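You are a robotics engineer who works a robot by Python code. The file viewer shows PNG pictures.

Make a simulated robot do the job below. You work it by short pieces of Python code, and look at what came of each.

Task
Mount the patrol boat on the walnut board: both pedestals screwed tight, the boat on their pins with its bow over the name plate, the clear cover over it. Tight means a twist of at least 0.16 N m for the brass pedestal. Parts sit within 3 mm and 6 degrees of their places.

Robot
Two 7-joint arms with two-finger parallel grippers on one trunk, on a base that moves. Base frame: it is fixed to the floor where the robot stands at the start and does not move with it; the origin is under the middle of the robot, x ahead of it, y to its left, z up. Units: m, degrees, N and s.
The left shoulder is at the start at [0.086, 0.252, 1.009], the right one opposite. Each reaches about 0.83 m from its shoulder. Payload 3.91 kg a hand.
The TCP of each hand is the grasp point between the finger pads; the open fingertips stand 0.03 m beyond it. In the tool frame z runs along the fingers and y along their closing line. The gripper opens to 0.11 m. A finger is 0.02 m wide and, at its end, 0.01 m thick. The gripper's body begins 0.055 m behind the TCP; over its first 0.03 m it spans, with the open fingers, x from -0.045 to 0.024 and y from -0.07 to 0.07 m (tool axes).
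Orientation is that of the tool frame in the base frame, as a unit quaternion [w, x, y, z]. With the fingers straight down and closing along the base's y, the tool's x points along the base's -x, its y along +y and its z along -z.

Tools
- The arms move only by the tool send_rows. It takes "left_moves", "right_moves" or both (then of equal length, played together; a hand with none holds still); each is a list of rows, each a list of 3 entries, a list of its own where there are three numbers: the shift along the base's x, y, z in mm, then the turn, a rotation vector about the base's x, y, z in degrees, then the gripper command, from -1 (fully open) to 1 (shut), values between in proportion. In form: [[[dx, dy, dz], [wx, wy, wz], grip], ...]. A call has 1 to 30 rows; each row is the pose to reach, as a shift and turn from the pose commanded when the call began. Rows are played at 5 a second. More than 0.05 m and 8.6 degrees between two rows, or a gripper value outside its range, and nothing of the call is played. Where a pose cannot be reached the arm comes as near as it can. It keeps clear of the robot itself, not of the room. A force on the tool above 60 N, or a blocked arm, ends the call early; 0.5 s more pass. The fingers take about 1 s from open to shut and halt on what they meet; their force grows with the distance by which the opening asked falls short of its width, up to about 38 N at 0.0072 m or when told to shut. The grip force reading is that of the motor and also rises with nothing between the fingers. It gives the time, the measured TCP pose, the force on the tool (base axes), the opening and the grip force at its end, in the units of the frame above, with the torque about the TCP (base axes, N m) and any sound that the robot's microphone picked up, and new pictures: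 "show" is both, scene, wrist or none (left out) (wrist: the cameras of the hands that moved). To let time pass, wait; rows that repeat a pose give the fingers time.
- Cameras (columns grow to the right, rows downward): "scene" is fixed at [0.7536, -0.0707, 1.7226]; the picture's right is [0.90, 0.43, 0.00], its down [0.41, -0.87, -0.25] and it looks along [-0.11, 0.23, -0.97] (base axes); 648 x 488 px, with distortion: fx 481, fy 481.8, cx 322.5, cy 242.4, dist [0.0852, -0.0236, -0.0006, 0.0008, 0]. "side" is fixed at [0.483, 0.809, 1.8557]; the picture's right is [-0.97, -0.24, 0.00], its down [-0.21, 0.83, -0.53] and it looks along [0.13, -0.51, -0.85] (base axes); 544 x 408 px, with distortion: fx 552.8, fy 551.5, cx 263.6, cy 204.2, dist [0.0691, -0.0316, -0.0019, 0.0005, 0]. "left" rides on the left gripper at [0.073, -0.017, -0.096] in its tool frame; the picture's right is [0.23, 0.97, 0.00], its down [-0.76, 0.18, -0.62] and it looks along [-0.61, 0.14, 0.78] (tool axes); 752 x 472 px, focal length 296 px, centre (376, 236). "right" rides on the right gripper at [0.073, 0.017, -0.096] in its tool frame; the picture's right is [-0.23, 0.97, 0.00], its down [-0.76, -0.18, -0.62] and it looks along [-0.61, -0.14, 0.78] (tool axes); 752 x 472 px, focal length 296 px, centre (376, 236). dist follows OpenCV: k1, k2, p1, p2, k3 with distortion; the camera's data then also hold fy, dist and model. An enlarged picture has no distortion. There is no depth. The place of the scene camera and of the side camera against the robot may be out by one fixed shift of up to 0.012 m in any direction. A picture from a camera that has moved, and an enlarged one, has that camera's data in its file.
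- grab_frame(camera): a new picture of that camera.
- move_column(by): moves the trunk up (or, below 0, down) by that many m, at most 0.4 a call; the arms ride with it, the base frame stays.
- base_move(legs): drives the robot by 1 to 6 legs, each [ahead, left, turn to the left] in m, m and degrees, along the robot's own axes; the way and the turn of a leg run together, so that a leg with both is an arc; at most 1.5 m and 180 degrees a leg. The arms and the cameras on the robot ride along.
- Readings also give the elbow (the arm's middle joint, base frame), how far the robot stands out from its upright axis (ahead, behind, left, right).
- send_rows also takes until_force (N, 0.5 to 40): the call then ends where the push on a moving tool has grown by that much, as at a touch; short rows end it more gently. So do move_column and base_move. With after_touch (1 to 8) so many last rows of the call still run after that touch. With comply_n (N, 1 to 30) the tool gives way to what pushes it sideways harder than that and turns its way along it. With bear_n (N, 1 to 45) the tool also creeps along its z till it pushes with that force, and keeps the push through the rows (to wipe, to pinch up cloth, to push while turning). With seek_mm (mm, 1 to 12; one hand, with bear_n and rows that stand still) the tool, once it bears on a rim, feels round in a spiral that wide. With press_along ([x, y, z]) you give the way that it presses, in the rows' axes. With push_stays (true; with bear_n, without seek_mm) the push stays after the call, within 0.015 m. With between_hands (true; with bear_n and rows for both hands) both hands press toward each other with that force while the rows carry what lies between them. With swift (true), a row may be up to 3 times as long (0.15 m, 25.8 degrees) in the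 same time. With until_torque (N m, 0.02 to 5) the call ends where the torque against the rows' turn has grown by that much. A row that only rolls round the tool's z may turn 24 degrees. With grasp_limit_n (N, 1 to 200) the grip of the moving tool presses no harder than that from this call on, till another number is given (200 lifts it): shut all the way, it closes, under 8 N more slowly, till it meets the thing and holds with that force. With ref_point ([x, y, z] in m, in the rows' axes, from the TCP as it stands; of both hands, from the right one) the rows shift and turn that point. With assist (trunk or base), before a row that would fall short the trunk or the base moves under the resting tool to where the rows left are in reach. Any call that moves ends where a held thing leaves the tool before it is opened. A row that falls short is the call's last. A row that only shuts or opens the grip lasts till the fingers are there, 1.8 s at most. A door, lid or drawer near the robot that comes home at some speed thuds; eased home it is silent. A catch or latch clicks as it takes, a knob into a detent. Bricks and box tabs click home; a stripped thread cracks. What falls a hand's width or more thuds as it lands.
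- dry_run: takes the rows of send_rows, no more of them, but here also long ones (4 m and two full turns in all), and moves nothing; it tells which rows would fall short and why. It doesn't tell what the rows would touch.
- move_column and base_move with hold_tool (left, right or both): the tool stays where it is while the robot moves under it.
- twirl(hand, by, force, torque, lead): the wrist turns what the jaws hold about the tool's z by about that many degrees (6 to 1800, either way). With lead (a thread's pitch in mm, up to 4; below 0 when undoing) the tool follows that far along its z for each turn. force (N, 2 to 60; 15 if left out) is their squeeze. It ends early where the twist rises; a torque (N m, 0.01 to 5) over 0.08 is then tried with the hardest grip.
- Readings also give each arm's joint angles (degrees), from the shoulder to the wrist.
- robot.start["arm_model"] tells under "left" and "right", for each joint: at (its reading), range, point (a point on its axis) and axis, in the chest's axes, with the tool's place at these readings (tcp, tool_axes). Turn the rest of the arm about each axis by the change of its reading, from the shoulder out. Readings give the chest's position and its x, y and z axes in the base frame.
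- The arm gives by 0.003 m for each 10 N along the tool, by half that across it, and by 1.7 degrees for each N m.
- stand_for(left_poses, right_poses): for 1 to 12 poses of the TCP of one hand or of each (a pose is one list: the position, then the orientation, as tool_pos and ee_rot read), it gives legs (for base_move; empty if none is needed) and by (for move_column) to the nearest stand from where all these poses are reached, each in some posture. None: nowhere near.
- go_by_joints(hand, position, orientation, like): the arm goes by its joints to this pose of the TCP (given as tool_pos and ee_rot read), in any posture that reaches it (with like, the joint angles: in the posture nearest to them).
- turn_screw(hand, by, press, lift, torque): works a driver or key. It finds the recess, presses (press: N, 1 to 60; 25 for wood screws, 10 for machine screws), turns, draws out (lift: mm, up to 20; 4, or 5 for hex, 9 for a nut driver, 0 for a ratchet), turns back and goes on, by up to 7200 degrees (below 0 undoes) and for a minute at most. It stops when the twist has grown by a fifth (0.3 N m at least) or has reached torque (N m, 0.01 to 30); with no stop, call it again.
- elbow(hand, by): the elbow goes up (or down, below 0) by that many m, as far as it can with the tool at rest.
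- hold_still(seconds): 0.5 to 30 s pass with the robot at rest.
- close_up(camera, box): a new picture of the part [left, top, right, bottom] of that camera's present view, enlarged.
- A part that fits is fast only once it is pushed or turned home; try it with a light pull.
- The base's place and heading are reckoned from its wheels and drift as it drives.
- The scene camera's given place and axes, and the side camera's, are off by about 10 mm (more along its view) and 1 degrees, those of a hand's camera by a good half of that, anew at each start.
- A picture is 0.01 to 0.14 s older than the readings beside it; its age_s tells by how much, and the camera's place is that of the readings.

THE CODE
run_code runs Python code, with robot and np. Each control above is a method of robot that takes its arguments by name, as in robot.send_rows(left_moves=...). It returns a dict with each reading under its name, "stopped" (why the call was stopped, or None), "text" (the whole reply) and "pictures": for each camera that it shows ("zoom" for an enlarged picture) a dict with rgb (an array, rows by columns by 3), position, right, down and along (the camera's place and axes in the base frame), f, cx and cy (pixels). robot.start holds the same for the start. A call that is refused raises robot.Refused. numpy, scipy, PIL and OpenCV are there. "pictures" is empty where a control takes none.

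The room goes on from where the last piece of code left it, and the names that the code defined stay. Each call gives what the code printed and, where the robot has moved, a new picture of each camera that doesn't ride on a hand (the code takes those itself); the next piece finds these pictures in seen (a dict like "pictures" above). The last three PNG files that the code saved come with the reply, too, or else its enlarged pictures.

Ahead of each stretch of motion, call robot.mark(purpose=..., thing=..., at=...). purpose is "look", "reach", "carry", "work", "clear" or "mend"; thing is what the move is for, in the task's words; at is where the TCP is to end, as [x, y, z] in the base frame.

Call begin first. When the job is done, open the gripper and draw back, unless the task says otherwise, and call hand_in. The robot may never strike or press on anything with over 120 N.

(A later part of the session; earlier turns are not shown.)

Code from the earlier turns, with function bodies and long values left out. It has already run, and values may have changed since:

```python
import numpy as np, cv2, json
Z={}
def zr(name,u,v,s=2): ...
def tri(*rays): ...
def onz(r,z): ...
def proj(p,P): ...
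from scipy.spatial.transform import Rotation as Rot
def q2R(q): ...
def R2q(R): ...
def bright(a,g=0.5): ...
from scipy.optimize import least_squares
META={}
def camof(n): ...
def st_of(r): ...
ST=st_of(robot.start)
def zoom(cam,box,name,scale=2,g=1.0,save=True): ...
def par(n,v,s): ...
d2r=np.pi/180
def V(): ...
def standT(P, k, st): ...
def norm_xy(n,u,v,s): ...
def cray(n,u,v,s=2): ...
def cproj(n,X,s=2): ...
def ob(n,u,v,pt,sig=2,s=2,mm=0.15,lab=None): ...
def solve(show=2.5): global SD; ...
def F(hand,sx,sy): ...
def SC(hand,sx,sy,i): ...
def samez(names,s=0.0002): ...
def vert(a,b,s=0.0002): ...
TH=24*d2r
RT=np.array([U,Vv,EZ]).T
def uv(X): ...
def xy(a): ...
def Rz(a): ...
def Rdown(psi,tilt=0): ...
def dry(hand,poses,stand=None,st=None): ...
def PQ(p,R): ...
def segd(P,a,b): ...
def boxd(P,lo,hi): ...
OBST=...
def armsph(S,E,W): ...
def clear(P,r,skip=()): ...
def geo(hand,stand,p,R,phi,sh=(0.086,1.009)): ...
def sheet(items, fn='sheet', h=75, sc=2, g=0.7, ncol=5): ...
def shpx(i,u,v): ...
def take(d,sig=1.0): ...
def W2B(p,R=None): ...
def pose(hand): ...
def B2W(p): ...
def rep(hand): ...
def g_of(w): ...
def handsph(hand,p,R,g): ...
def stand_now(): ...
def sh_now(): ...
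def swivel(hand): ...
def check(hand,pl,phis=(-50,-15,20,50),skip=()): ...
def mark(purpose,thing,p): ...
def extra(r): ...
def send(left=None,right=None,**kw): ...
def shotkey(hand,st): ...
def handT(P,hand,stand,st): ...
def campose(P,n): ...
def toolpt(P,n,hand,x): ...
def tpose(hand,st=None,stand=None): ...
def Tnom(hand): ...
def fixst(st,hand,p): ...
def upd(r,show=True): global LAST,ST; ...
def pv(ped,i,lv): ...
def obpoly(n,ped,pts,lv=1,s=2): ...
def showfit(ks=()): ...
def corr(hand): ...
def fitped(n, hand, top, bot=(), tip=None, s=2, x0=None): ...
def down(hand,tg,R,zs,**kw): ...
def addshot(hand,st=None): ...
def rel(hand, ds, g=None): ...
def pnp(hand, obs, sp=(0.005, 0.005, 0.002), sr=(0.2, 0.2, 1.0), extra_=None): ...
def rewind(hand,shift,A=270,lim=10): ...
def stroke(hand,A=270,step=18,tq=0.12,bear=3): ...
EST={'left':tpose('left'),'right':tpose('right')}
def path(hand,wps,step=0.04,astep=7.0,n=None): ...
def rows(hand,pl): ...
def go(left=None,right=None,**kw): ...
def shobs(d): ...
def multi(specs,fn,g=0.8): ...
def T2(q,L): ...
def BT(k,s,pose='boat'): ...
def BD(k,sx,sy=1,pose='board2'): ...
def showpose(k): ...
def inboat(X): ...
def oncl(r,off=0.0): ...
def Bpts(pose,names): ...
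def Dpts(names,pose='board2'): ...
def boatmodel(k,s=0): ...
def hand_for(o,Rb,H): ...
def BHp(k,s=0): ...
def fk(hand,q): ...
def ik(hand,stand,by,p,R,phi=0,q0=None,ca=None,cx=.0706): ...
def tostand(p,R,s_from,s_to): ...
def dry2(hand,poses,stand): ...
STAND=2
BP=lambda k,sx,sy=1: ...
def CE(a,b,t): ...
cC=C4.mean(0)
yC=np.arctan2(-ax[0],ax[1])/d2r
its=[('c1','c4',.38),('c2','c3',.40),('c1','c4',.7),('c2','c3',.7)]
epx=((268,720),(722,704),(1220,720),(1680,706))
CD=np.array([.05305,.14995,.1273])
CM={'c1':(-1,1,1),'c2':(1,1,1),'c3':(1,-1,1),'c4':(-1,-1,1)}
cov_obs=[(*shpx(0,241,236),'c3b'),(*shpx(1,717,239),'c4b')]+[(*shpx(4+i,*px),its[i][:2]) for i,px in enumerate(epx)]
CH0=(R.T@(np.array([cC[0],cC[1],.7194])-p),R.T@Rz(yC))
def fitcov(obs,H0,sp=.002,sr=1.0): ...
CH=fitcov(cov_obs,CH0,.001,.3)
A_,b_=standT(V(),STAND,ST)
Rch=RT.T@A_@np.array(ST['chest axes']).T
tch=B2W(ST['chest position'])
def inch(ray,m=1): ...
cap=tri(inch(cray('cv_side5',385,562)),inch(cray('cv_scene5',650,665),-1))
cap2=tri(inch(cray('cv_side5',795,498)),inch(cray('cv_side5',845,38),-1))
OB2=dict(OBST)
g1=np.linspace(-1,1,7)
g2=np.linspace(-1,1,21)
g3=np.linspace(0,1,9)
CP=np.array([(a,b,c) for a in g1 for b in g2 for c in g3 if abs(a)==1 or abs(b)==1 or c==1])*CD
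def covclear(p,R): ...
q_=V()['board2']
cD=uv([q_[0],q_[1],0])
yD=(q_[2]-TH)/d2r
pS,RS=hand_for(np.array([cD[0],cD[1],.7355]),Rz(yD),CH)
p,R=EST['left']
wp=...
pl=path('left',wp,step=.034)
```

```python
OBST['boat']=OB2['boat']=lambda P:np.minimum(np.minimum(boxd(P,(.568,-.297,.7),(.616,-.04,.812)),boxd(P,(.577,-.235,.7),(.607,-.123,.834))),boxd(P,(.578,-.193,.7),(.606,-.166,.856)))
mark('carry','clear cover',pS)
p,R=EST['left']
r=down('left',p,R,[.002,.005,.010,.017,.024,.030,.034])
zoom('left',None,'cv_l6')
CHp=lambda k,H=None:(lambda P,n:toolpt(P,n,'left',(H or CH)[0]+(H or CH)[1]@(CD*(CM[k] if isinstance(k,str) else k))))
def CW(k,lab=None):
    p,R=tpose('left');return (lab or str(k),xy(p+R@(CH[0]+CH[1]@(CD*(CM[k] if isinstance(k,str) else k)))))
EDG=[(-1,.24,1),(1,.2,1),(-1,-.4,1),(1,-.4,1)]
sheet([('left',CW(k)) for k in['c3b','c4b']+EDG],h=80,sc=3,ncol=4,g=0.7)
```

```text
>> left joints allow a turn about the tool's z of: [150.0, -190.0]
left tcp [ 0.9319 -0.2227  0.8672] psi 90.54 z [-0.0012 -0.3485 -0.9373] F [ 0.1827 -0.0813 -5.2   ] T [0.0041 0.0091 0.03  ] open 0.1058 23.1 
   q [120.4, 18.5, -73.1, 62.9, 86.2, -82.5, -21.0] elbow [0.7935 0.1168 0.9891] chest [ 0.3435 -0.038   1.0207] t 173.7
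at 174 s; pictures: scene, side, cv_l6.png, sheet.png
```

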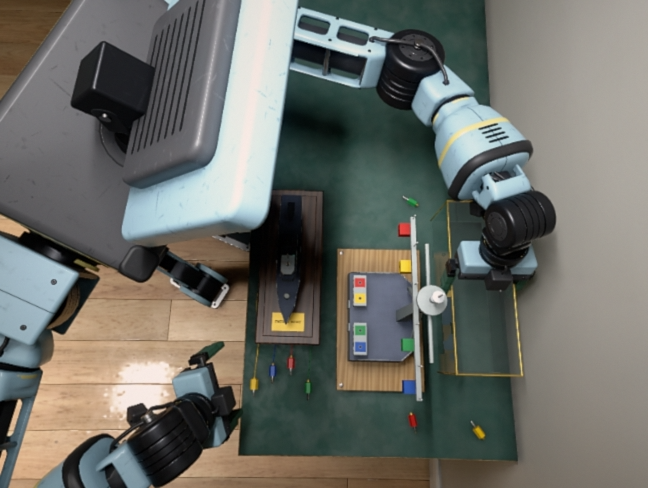

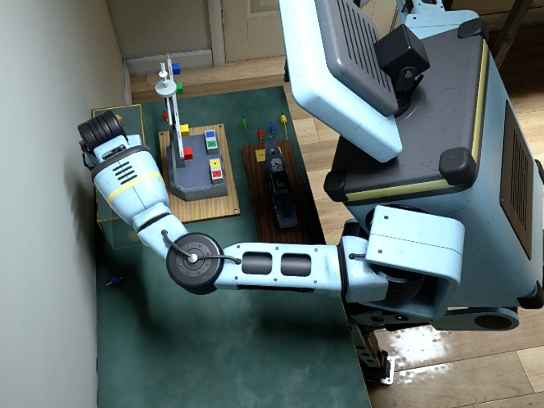

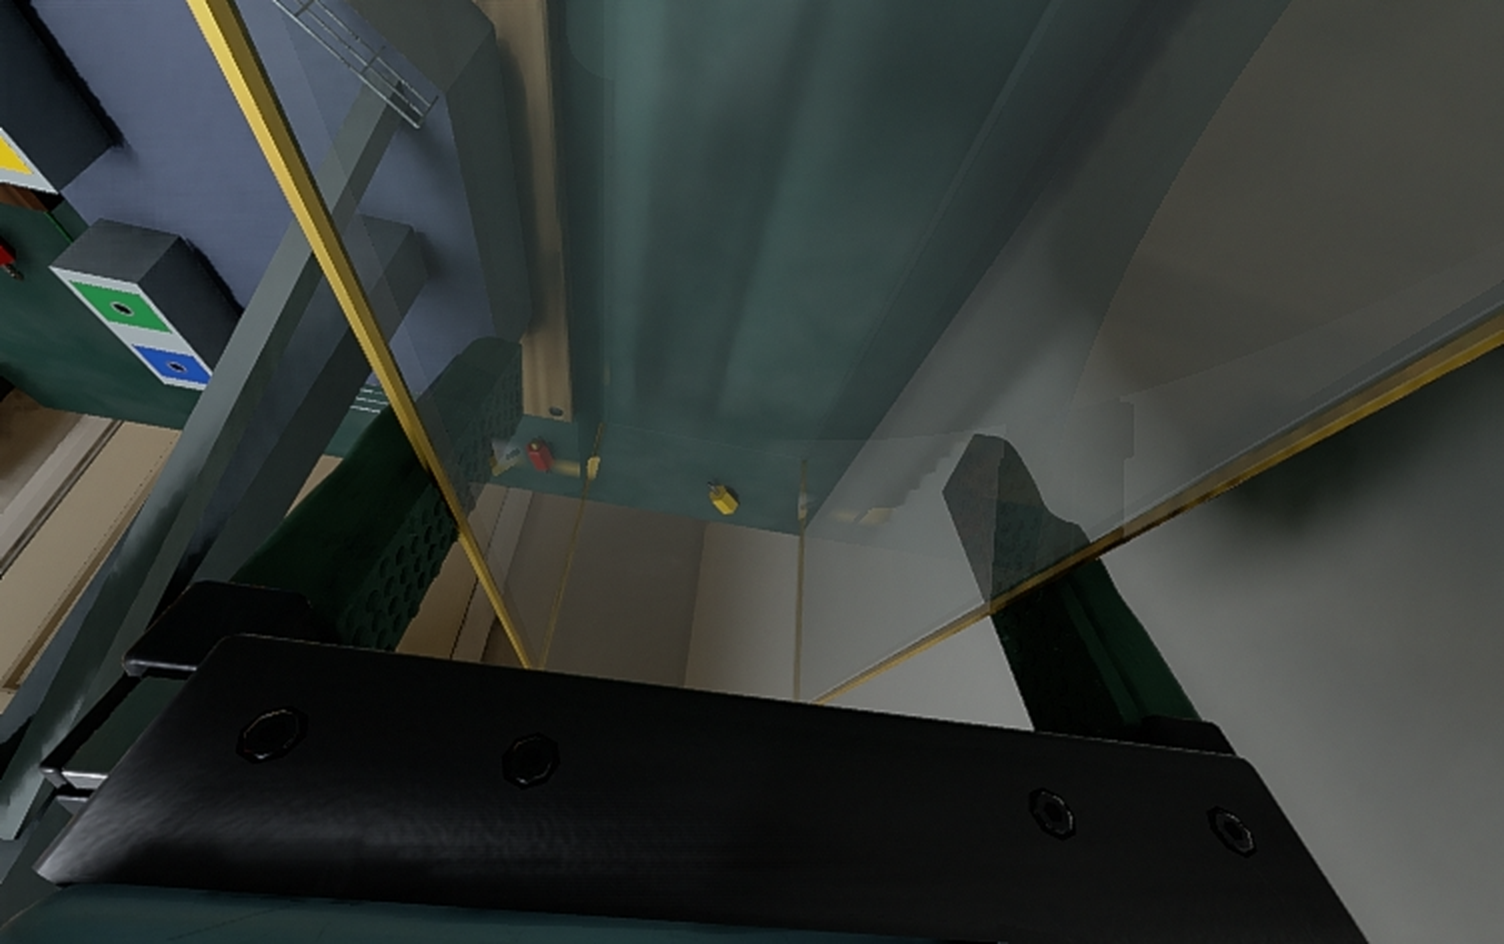

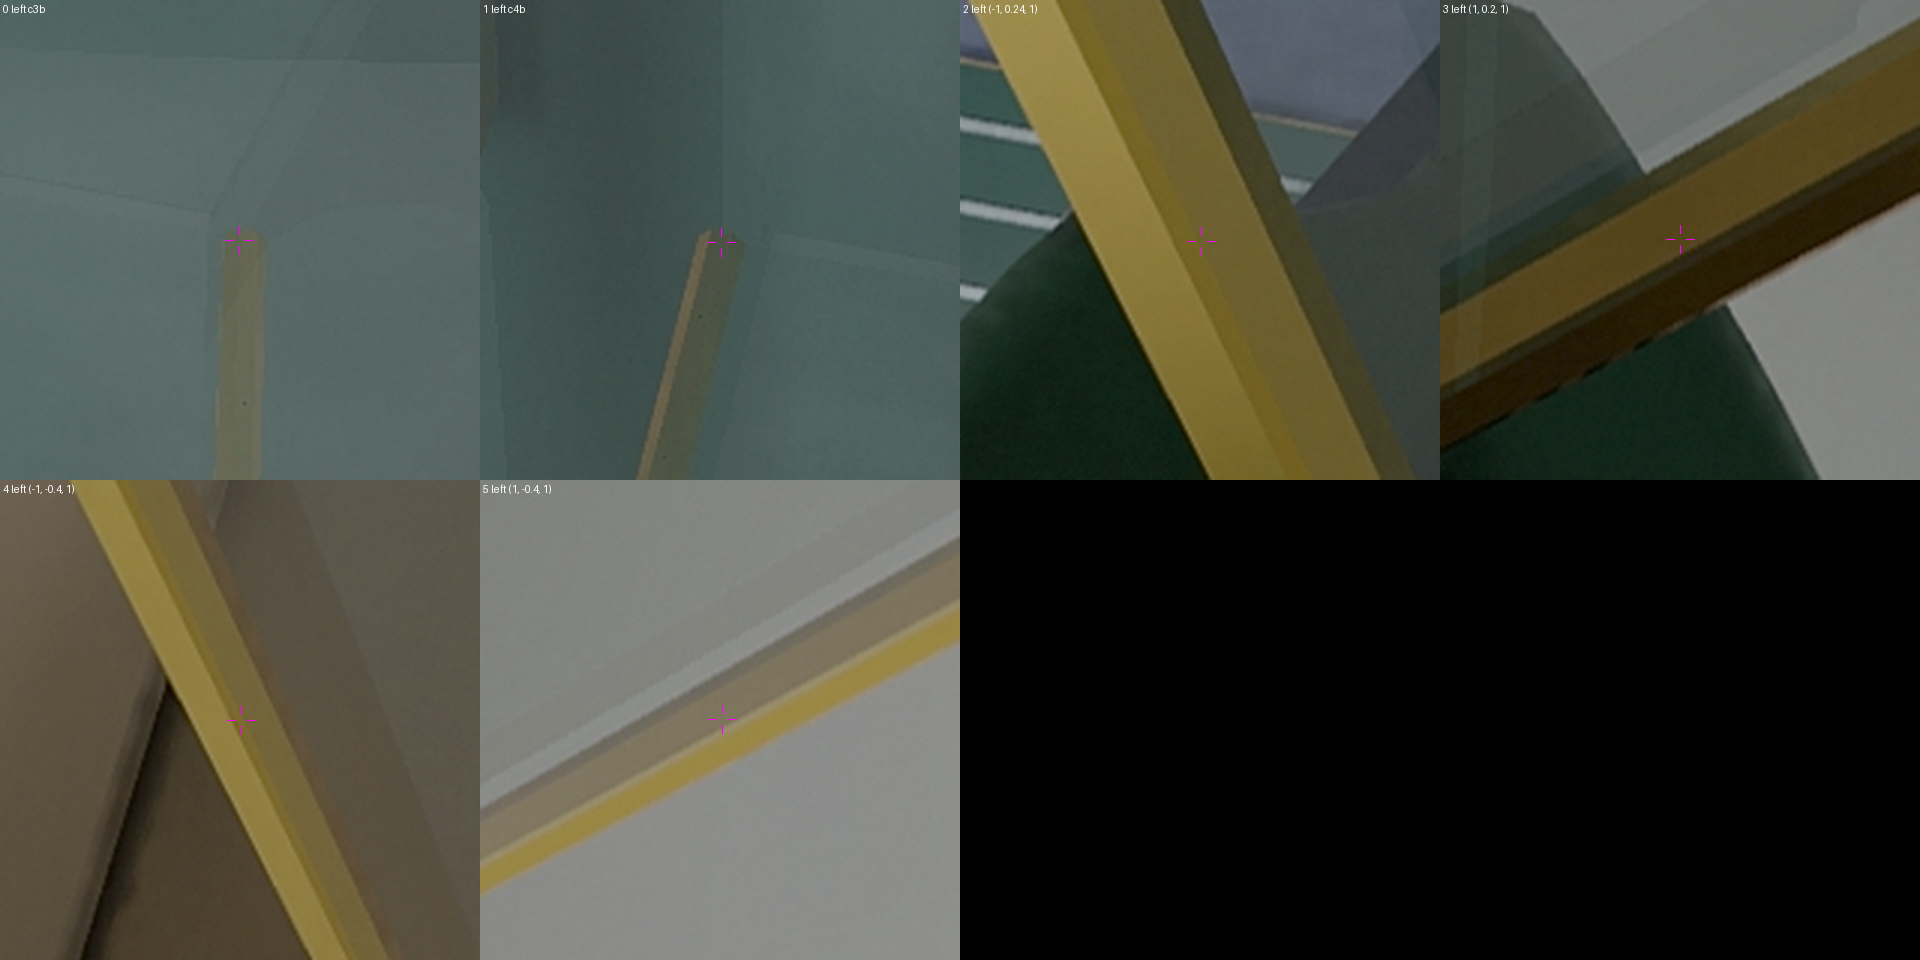

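```python
p,R=EST['left']
wp=[(np.array([.933,-.17,.885]),R,1),(np.array([.928,-.04,.89]),R,1),(np.array([.86,.03,.897]),R,1),(np.array([.75,.04,.91]),RS,1),(np.array([.69,-.01,.948]),RS,1),(np.array([.672,-.08,.983]),RS,1),(np.array([.65,-.138,.995]),RS,1),(np.array([pS[0],pS[1],.99]),RS,1)]
pl=path('left',wp,n=30);print(len(pl))
for a,b,g in pl: print(a,covclear(a,b),clear(*handsph('left',a,b,-.92)),round(geo('left',stand_now(),a,b,-15,sh_now())[0],3))
print(robot.dry_run(left_moves=rows('left',pl))['text'])
```

```text
30
[ 0.9325 -0.2155  0.8713] [('plugs', 0.031), ('plate', 0.033), ('bridge', 0.039)] (0.019, 'wall') 0.575
[ 0.9328 -0.2     0.8775] [('plugs', 0.032), ('plate', 0.038), ('bridge', 0.04)] (0.019, 'wall') 0.567
[ 0.933  -0.1764  0.8842] [('plugs', 0.037), ('strut', 0.039), ('bridge', 0.04)] (0.018, 'wall') 0.555
[ 0.9329 -0.152   0.8862] [('plugs', 0.039), ('strut', 0.039), ('bridge', 0.04)] (0.018, 'wall') 0.542
[ 0.9325 -0.1263  0.8872] [('strut', 0.039), ('bridge', 0.04), ('plugs', 0.04)] (0.019, 'wall') 0.529
[ 0.9317 -0.1004  0.888 ] [('strut', 0.038), ('bridge', 0.039), ('plugs', 0.041)] (0.02, 'wall') 0.517
[ 0.9305 -0.0752  0.8886] [('strut', 0.037), ('bridge', 0.038), ('plugs', 0.041)] (0.021, 'wall') 0.506
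[ 0.929  -0.0518  0.8894] [('bridge', 0.036), ('strut', 0.04), ('plugs', 0.042)] (0.022, 'wall') 0.496
[ 0.9259 -0.0306  0.8906] [('bridge', 0.034), ('plugs', 0.043), ('plate', 0.046)] (0.026, 'wall') 0.486
[ 0.9132 -0.0084  0.8921] [('bridge', 0.036), ('plate', 0.045), ('plugs', 0.045)] (0.038, 'wall') 0.468
[0.8934 0.0119 0.8939] [('plate', 0.047), ('plugs', 0.047), ('bridge', 0.05)] (0.058, 'wall') 0.444
[0.8712 0.0263 0.8959] [('plate', 0.049), ('plugs', 0.05), ('boxes', 0.061)] (0.08, 'wall') 0.419
[0.85   0.0318 0.898 ] [('plate', 0.052), ('boxes', 0.057), ('plugs', 0.061)] (0.101, 'wall') 0.398
[0.8257 0.0352 0.9002] [('plugs', 0.054), ('plate', 0.055), ('boxes', 0.057)] (0.126, 'wall') 0.375
[0.7993 0.0377 0.9027] [('plugs', 0.055), ('boxes', 0.056), ('plate', 0.058)] (0.144, 'yard') 0.35
[0.7735 0.0394 0.9058] [('boxes', 0.055), ('plugs', 0.059), ('yard', 0.06)] (0.133, 'boat') 0.326
[0.7509 0.04   0.9098] [('boxes', 0.052), ('yard', 0.056), ('plate', 0.066)] (0.121, 'boat') 0.306
[0.7307 0.0342 0.9172] [('boxes', 0.043), ('yard', 0.048), ('boat', 0.06)] (0.112, 'boat') 0.291
[0.7115 0.0193 0.9287] [('boxes', 0.026), ('boat', 0.041), ('yard', 0.043)] (0.106, 'boat') 0.282
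[0.696  0.0004 0.9413] [('boxes', 0.026), ('boat', 0.029), ('yard', 0.046)] (0.107, 'boat') 0.281
[ 0.6868 -0.0177  0.9528] [('boat', 0.026), ('boxes', 0.034), ('bridge', 0.047)] (0.113, 'yard') 0.287
[ 0.6813 -0.0384  0.9648] [('boat', 0.021), ('boxes', 0.04), ('yard', 0.053)] (0.094, 'yard') 0.299
[ 0.6768 -0.0611  0.976 ] [('boat', 0.017), ('boxes', 0.044), ('yard', 0.058)] (0.076, 'yard') 0.313
[ 0.6709 -0.0837  0.9841] [('boat', 0.017), ('boxes', 0.05), ('yard', 0.063)] (0.061, 'boxes') 0.327
[ 0.6637 -0.1085  0.9904] [('boat', 0.02), ('boxes', 0.057), ('chest', 0.06)] (0.05, 'boxes') 0.342
[ 0.6546 -0.1313  0.9945] [('boat', 0.023), ('chest', 0.058), ('boxes', 0.065)] (0.05, 'boxes') 0.355
[ 0.6409 -0.1462  0.9949] [('boat', 0.024), ('chest', 0.053), ('boxes', 0.079)] (0.062, 'boxes') 0.359
[ 0.6194 -0.1577  0.9936] [('boat', 0.025), ('chest', 0.042), ('bridge', 0.09)] (0.083, 'boxes') 0.357
[ 0.6017 -0.163   0.9916] [('chest', 0.032), ('boat', 0.036), ('bridge', 0.096)] (0.1, 'boxes') 0.353
[ 0.5921 -0.1647  0.99  ] [('chest', 0.027), ('boat', 0.043), ('bridge', 0.1)] (0.109, 'boxes') 0.35
every row is in reach
at 174 s; pictures: scene, side
```

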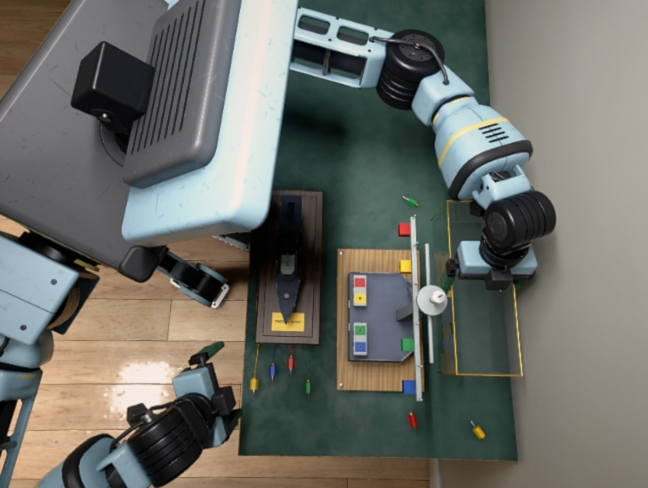

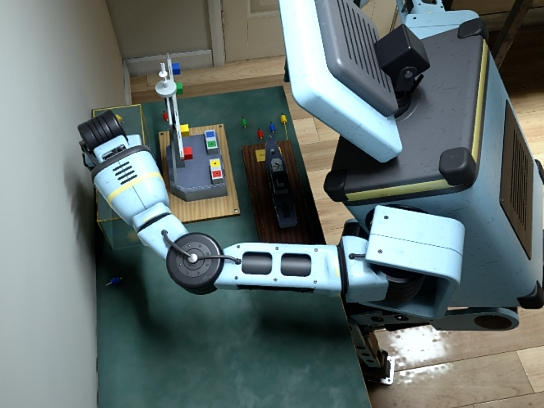

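```python
wp=[(np.array([.933,-.17,.885]),R,1),(np.array([.928,-.04,.89]),R,1),(np.array([.86,.033,.897]),R,1),(np.array([.75,.045,.913]),RS,1),(np.array([.69,-.005,.955]),RS,1),(np.array([.675,-.07,.99]),RS,1),(np.array([.65,-.138,.998]),RS,1),(np.array([pS[0]+.002,pS[1]-.002,.988]),RS,1)]
pl=path('left',wp,n=30)
m=min((covclear(a,b)[0][::-1] for a,b,g in pl));t=robot.dry_run(left_moves=rows('left',pl))['text'];print(m,t)
if m[0]>=.02 and t.startswith('every'):
    r=go(left=pl);print(swivel('left'))
    zoom('left',None,'cv_l7',g=.7);zoom('right',None,'cv_r7',g=.7)
```

```text
(0.022, 'boat') every row is in reach
>> left joints allow a turn about the tool's z of: [210.0, -130.0]
left tcp [ 0.594  -0.1645  0.9882] psi 89.97 z [-0.0076 -0.3469 -0.9379] F [-0.1727 -0.142  -4.5   ] T [-0.0031 -0.0315 -0.02  ] open 0.1058 22.9 
   q [137.3, 20.4, -69.3, 125.2, 100.0, -88.1, 43.7] elbow [0.7835 0.1291 1.088 ] chest [ 0.3423 -0.0378  1.0188] t 180.2
(np.float64(-2.3812682228589463), (0.163, 'yard'))
at 180 s; pictures: scene, side, cv_l7.png, cv_r7.png
```

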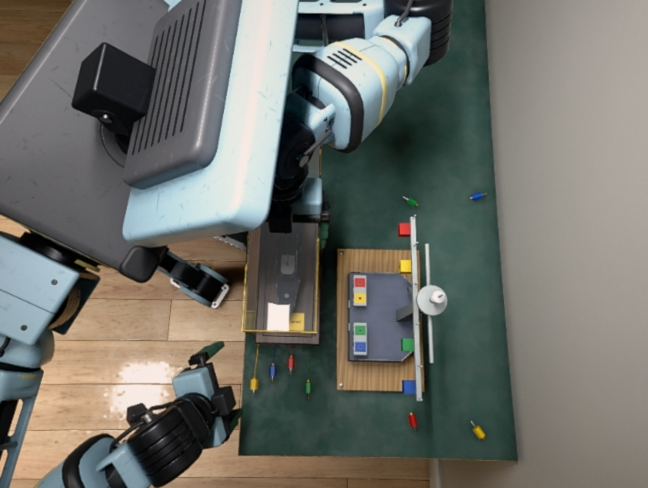

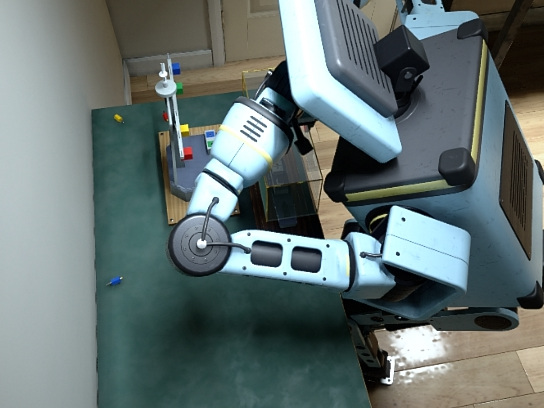

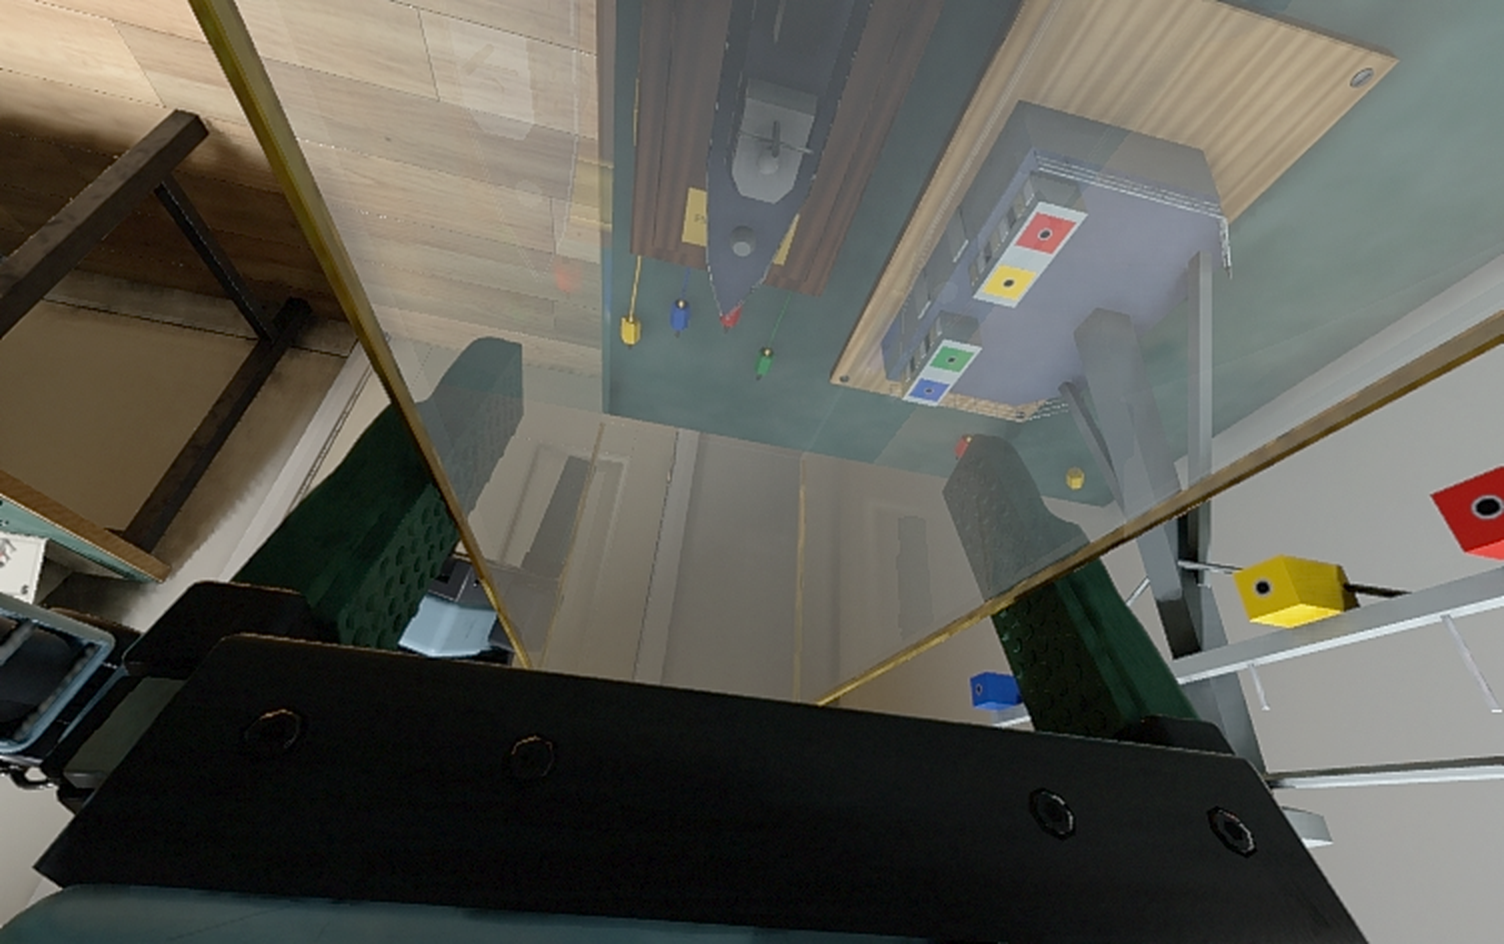

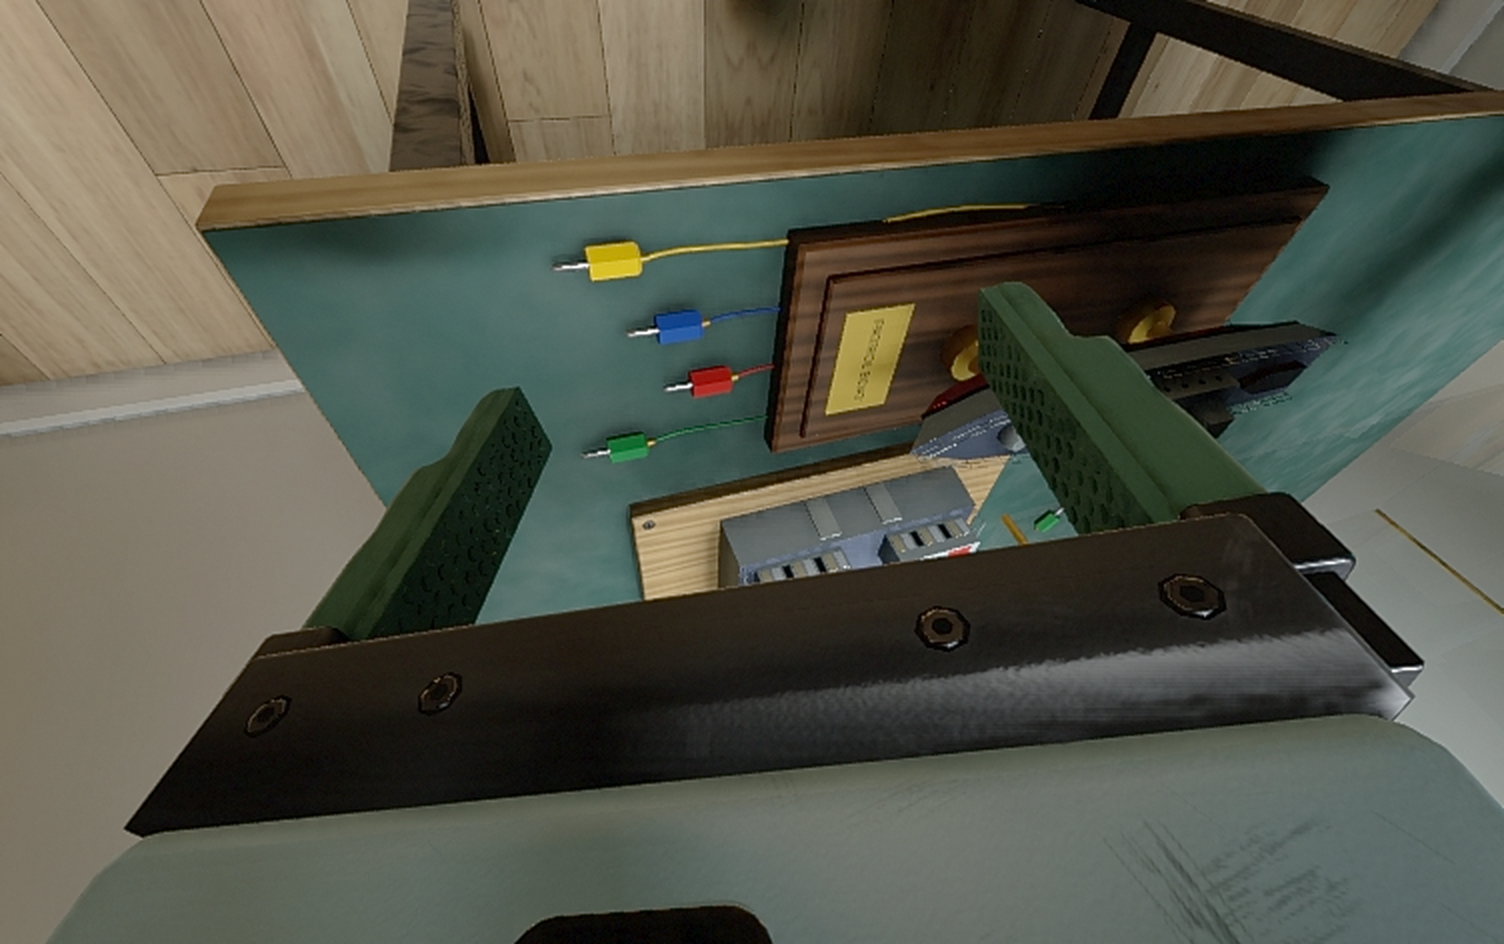

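```python
sheet([('left',k) for k in('sc2','sc3','k_r','k_b')]+[('left',BP('pa',-1)),('left',BP('pb',-1)),('left',CW('c3b')),('left',CW('c4b')),('right',CW('c4b')),('right',CW('c1b'))],h=100,sc=2,ncol=5,g=0.7)
```

```text
out right c1b
at 180 s; pictures: sheet.png
```

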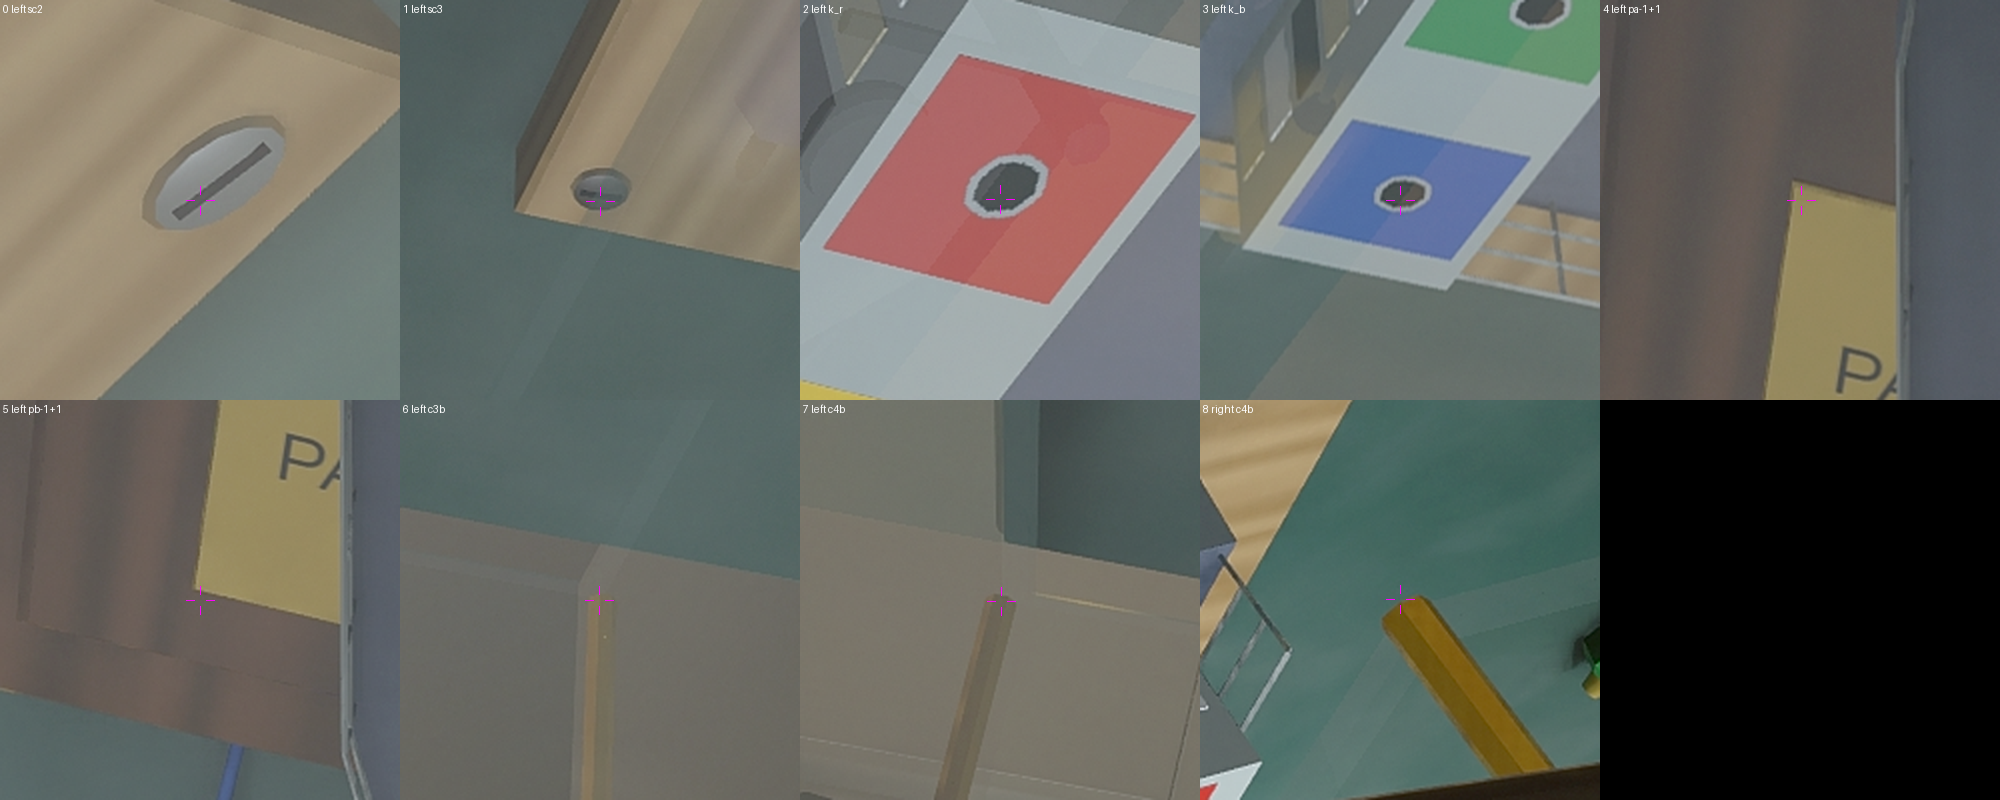

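```python
addshot('left')
take({0:(222,181),1:(601,196),2:(1006,186),3:(1402,193)})
ob(*shpx(4,1795,185),BD('pa',-1),sig=1,s=1,lab='pa');ob(*shpx(5,196,590),BD('pb',-1),sig=1,s=1,lab='pb')
solve(2.5)
p,R=tpose('left');print(p,EST['left'][0],Rot.from_matrix(R@EST['left'][1].T).as_rotvec()/d2r)
q_=V()['board2'];cD=uv([q_[0],q_[1],0]);yD=(q_[2]-TH)/d2r
pS,RS=hand_for(np.array([cD[0],cD[1],.7355]),Rz(yD),CH)
if np.linalg.norm(p-EST['left'][0])<.005:
    EST['left']=(p,R)
    pl=path('left',[(pS+[0,0,.105],RS,1),(pS+[0,0,.0105],RS,1)],n=12)
    r=go(left=pl)
    zoom('left',None,'cv_l8',g=.7);zoom('right',None,'cv_r8',g=.7)
    sheet([('left',CW('c3b')),('left',CW('c4b')),('left','k_r'),('left','sc3'),('right',CW('c4b')),('right',CW('c3b')),('right',CW('c1b')),('right',BP('pa',-1))],h=120,sc=2,ncol=4,g=0.6)
```

```text
rms 0.39420366457024913 cost 99.70493597608485
[ 0.5948 -0.1658  0.9877] [ 0.5941 -0.1667  0.988 ] [0.0361 0.5146 0.0567]
>> left joints allow a turn about the tool's z of: [220.0, -130.0]
left tcp [ 0.5902 -0.1664  0.8621] psi 89.69 z [ 0.0009 -0.3461 -0.9382] F [ 0.3861  0.3754 -5.2   ] T [ 0.0142 -0.0173  0.01  ] open 0.1058 23.1 
   q [124.8, 21.4, -83.4, 133.1, 79.1, -81.3, 47.7] elbow [0.7964 0.1275 1.0116] chest [ 0.3437 -0.0373  1.0207] t 183.0
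at 183 s; pictures: scene, side, cv_l8.png, cv_r8.png, sheet.png
```

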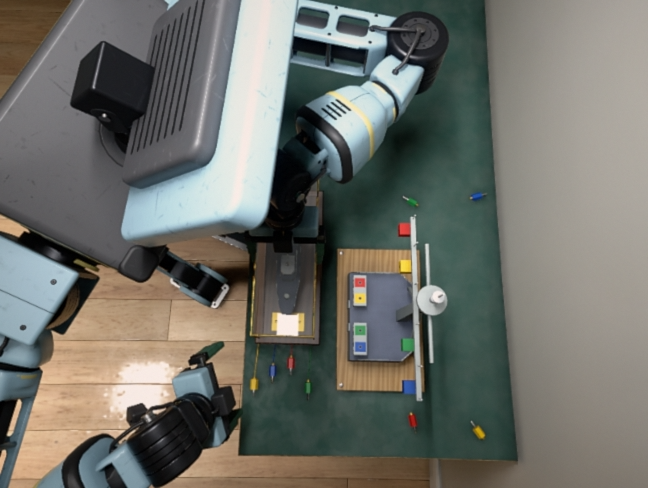

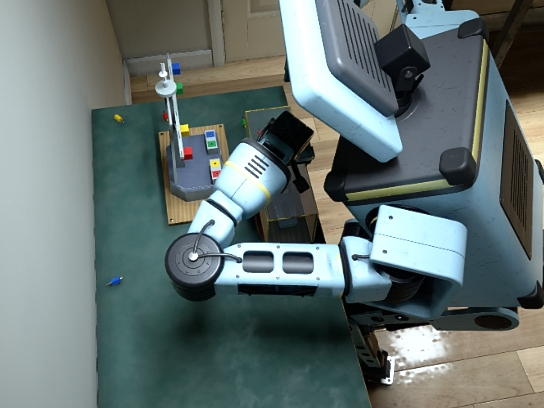

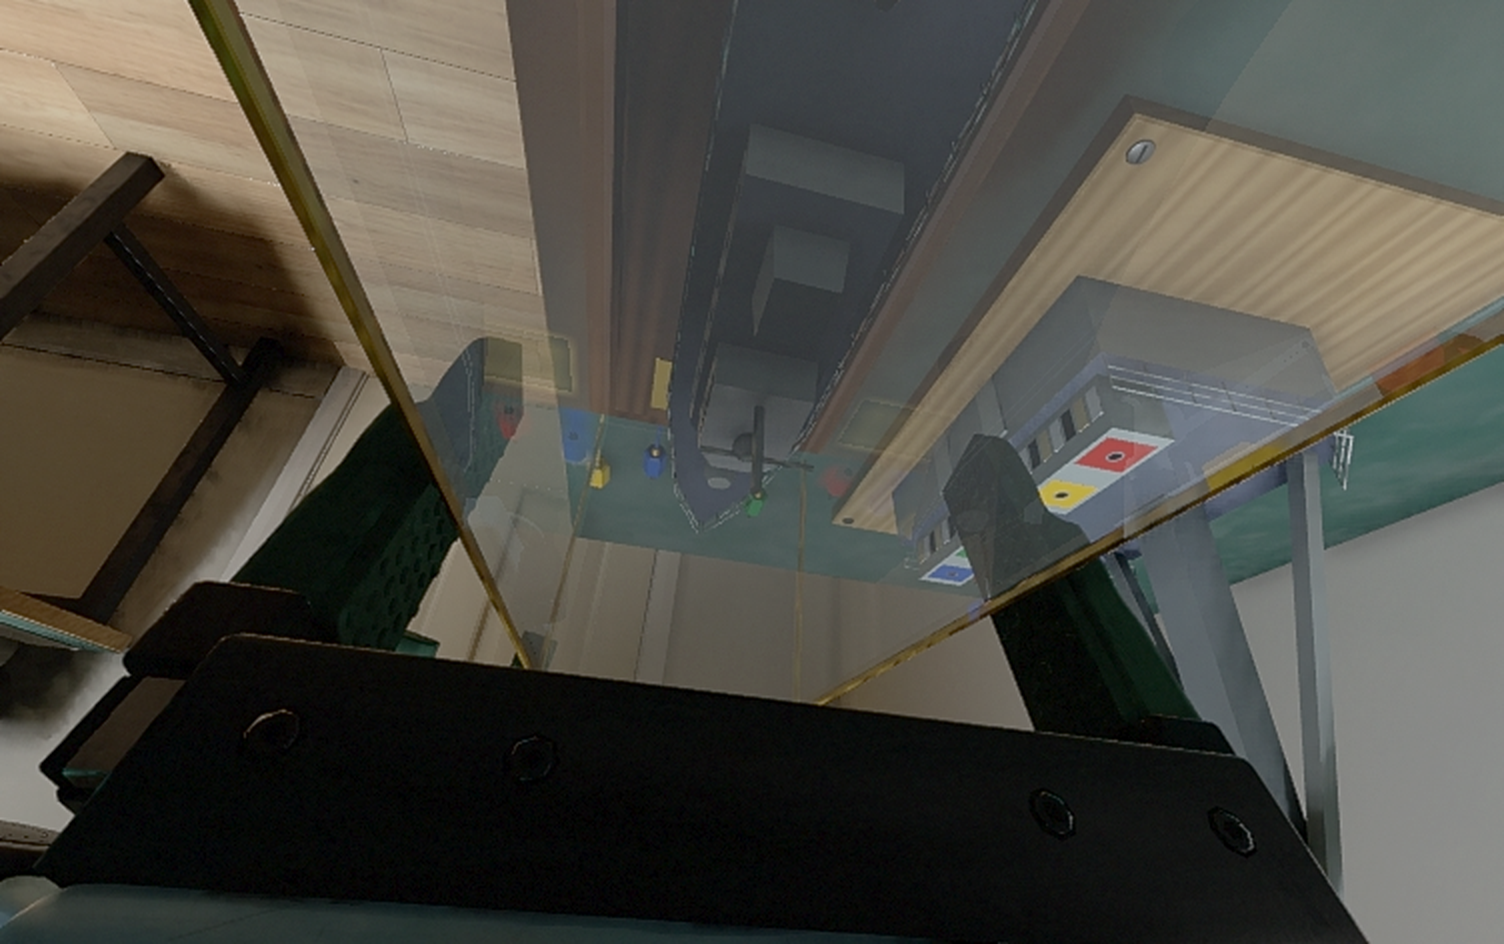

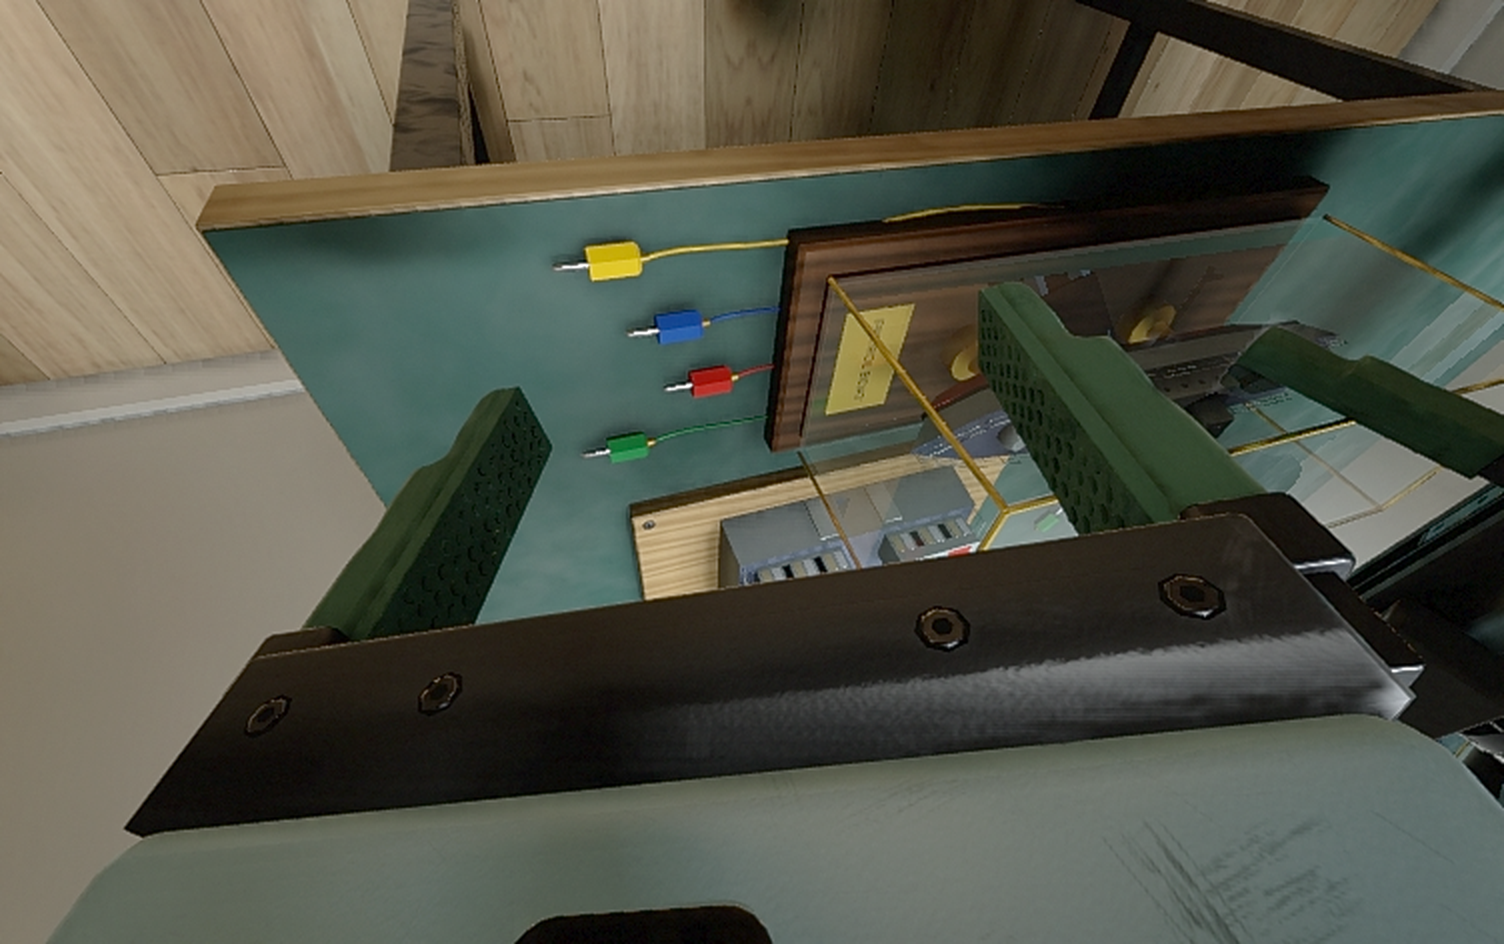

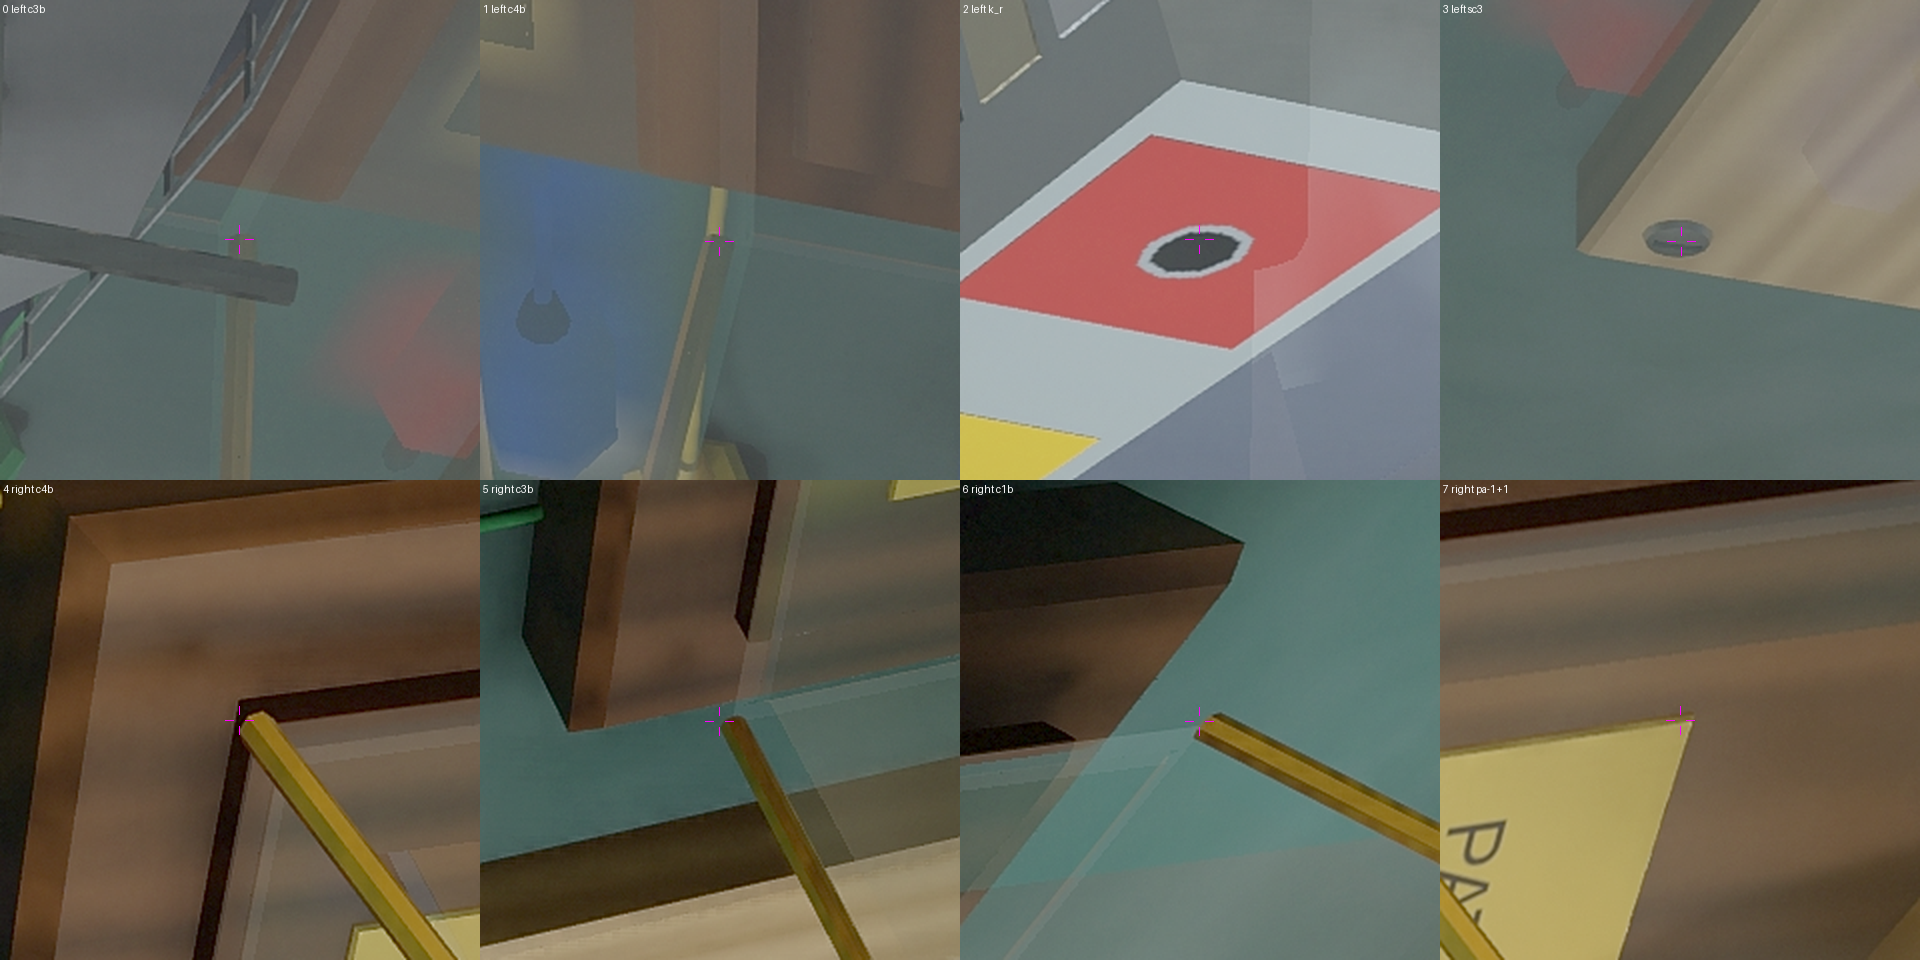

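```python
addshot('left');addshot('right')
par('covH',np.zeros(6),[.0003,.0008,.0005]+[.2*d2r]*3)
def CHP(k,t=None):
    def f(P,n):
        x=P['covH'];L=CD*np.array(CM[k] if isinstance(k,str) else k,float)
        if t: L=L+[0,P[t][0],0]
        return toolpt(P,n,'left',CH[0]+CH[1]@(x[:3]+L+np.cross(x[3:],L)))
    return f
take({2:(1195,251),3:(1677,246)})
for i,k,px in((0,'c3b',(243,241)),(1,'c4b',(719,240)),(4,'c4b',(255,721)),(5,'c3b',(731,722)),(6,'c1b',(1206,726))): ob(*shpx(i,*px),CHP(k),sig=1,s=1,lab='H'+k)
for i,a,px in((4,('bt',-1,-1),(111,563)),(4,('ib',-1,-1),(239,700)),(5,('bt',1,-1),(606,728)),(5,('io',1,-1),(749,639)),(6,('bt',-1,1),(1231,582)),(6,('io',-1,1),(1076,741)),(7,('pa',-1,1),(1692,721))): ob(*shpx(i,*px),BD(*a),sig=1,s=1,lab=str(a))
sheet([('left','sc1'),('left',BP('pa',-1)),('left',BP('pb',-1)),('right',CW('c4')),('right',CW('c2')),('right','sc3')]+[('left',CW(k)) for k in EDG],h=100,sc=2,ncol=5,g=0.6)
```

```text
at 183 s; pictures: sheet.png
```

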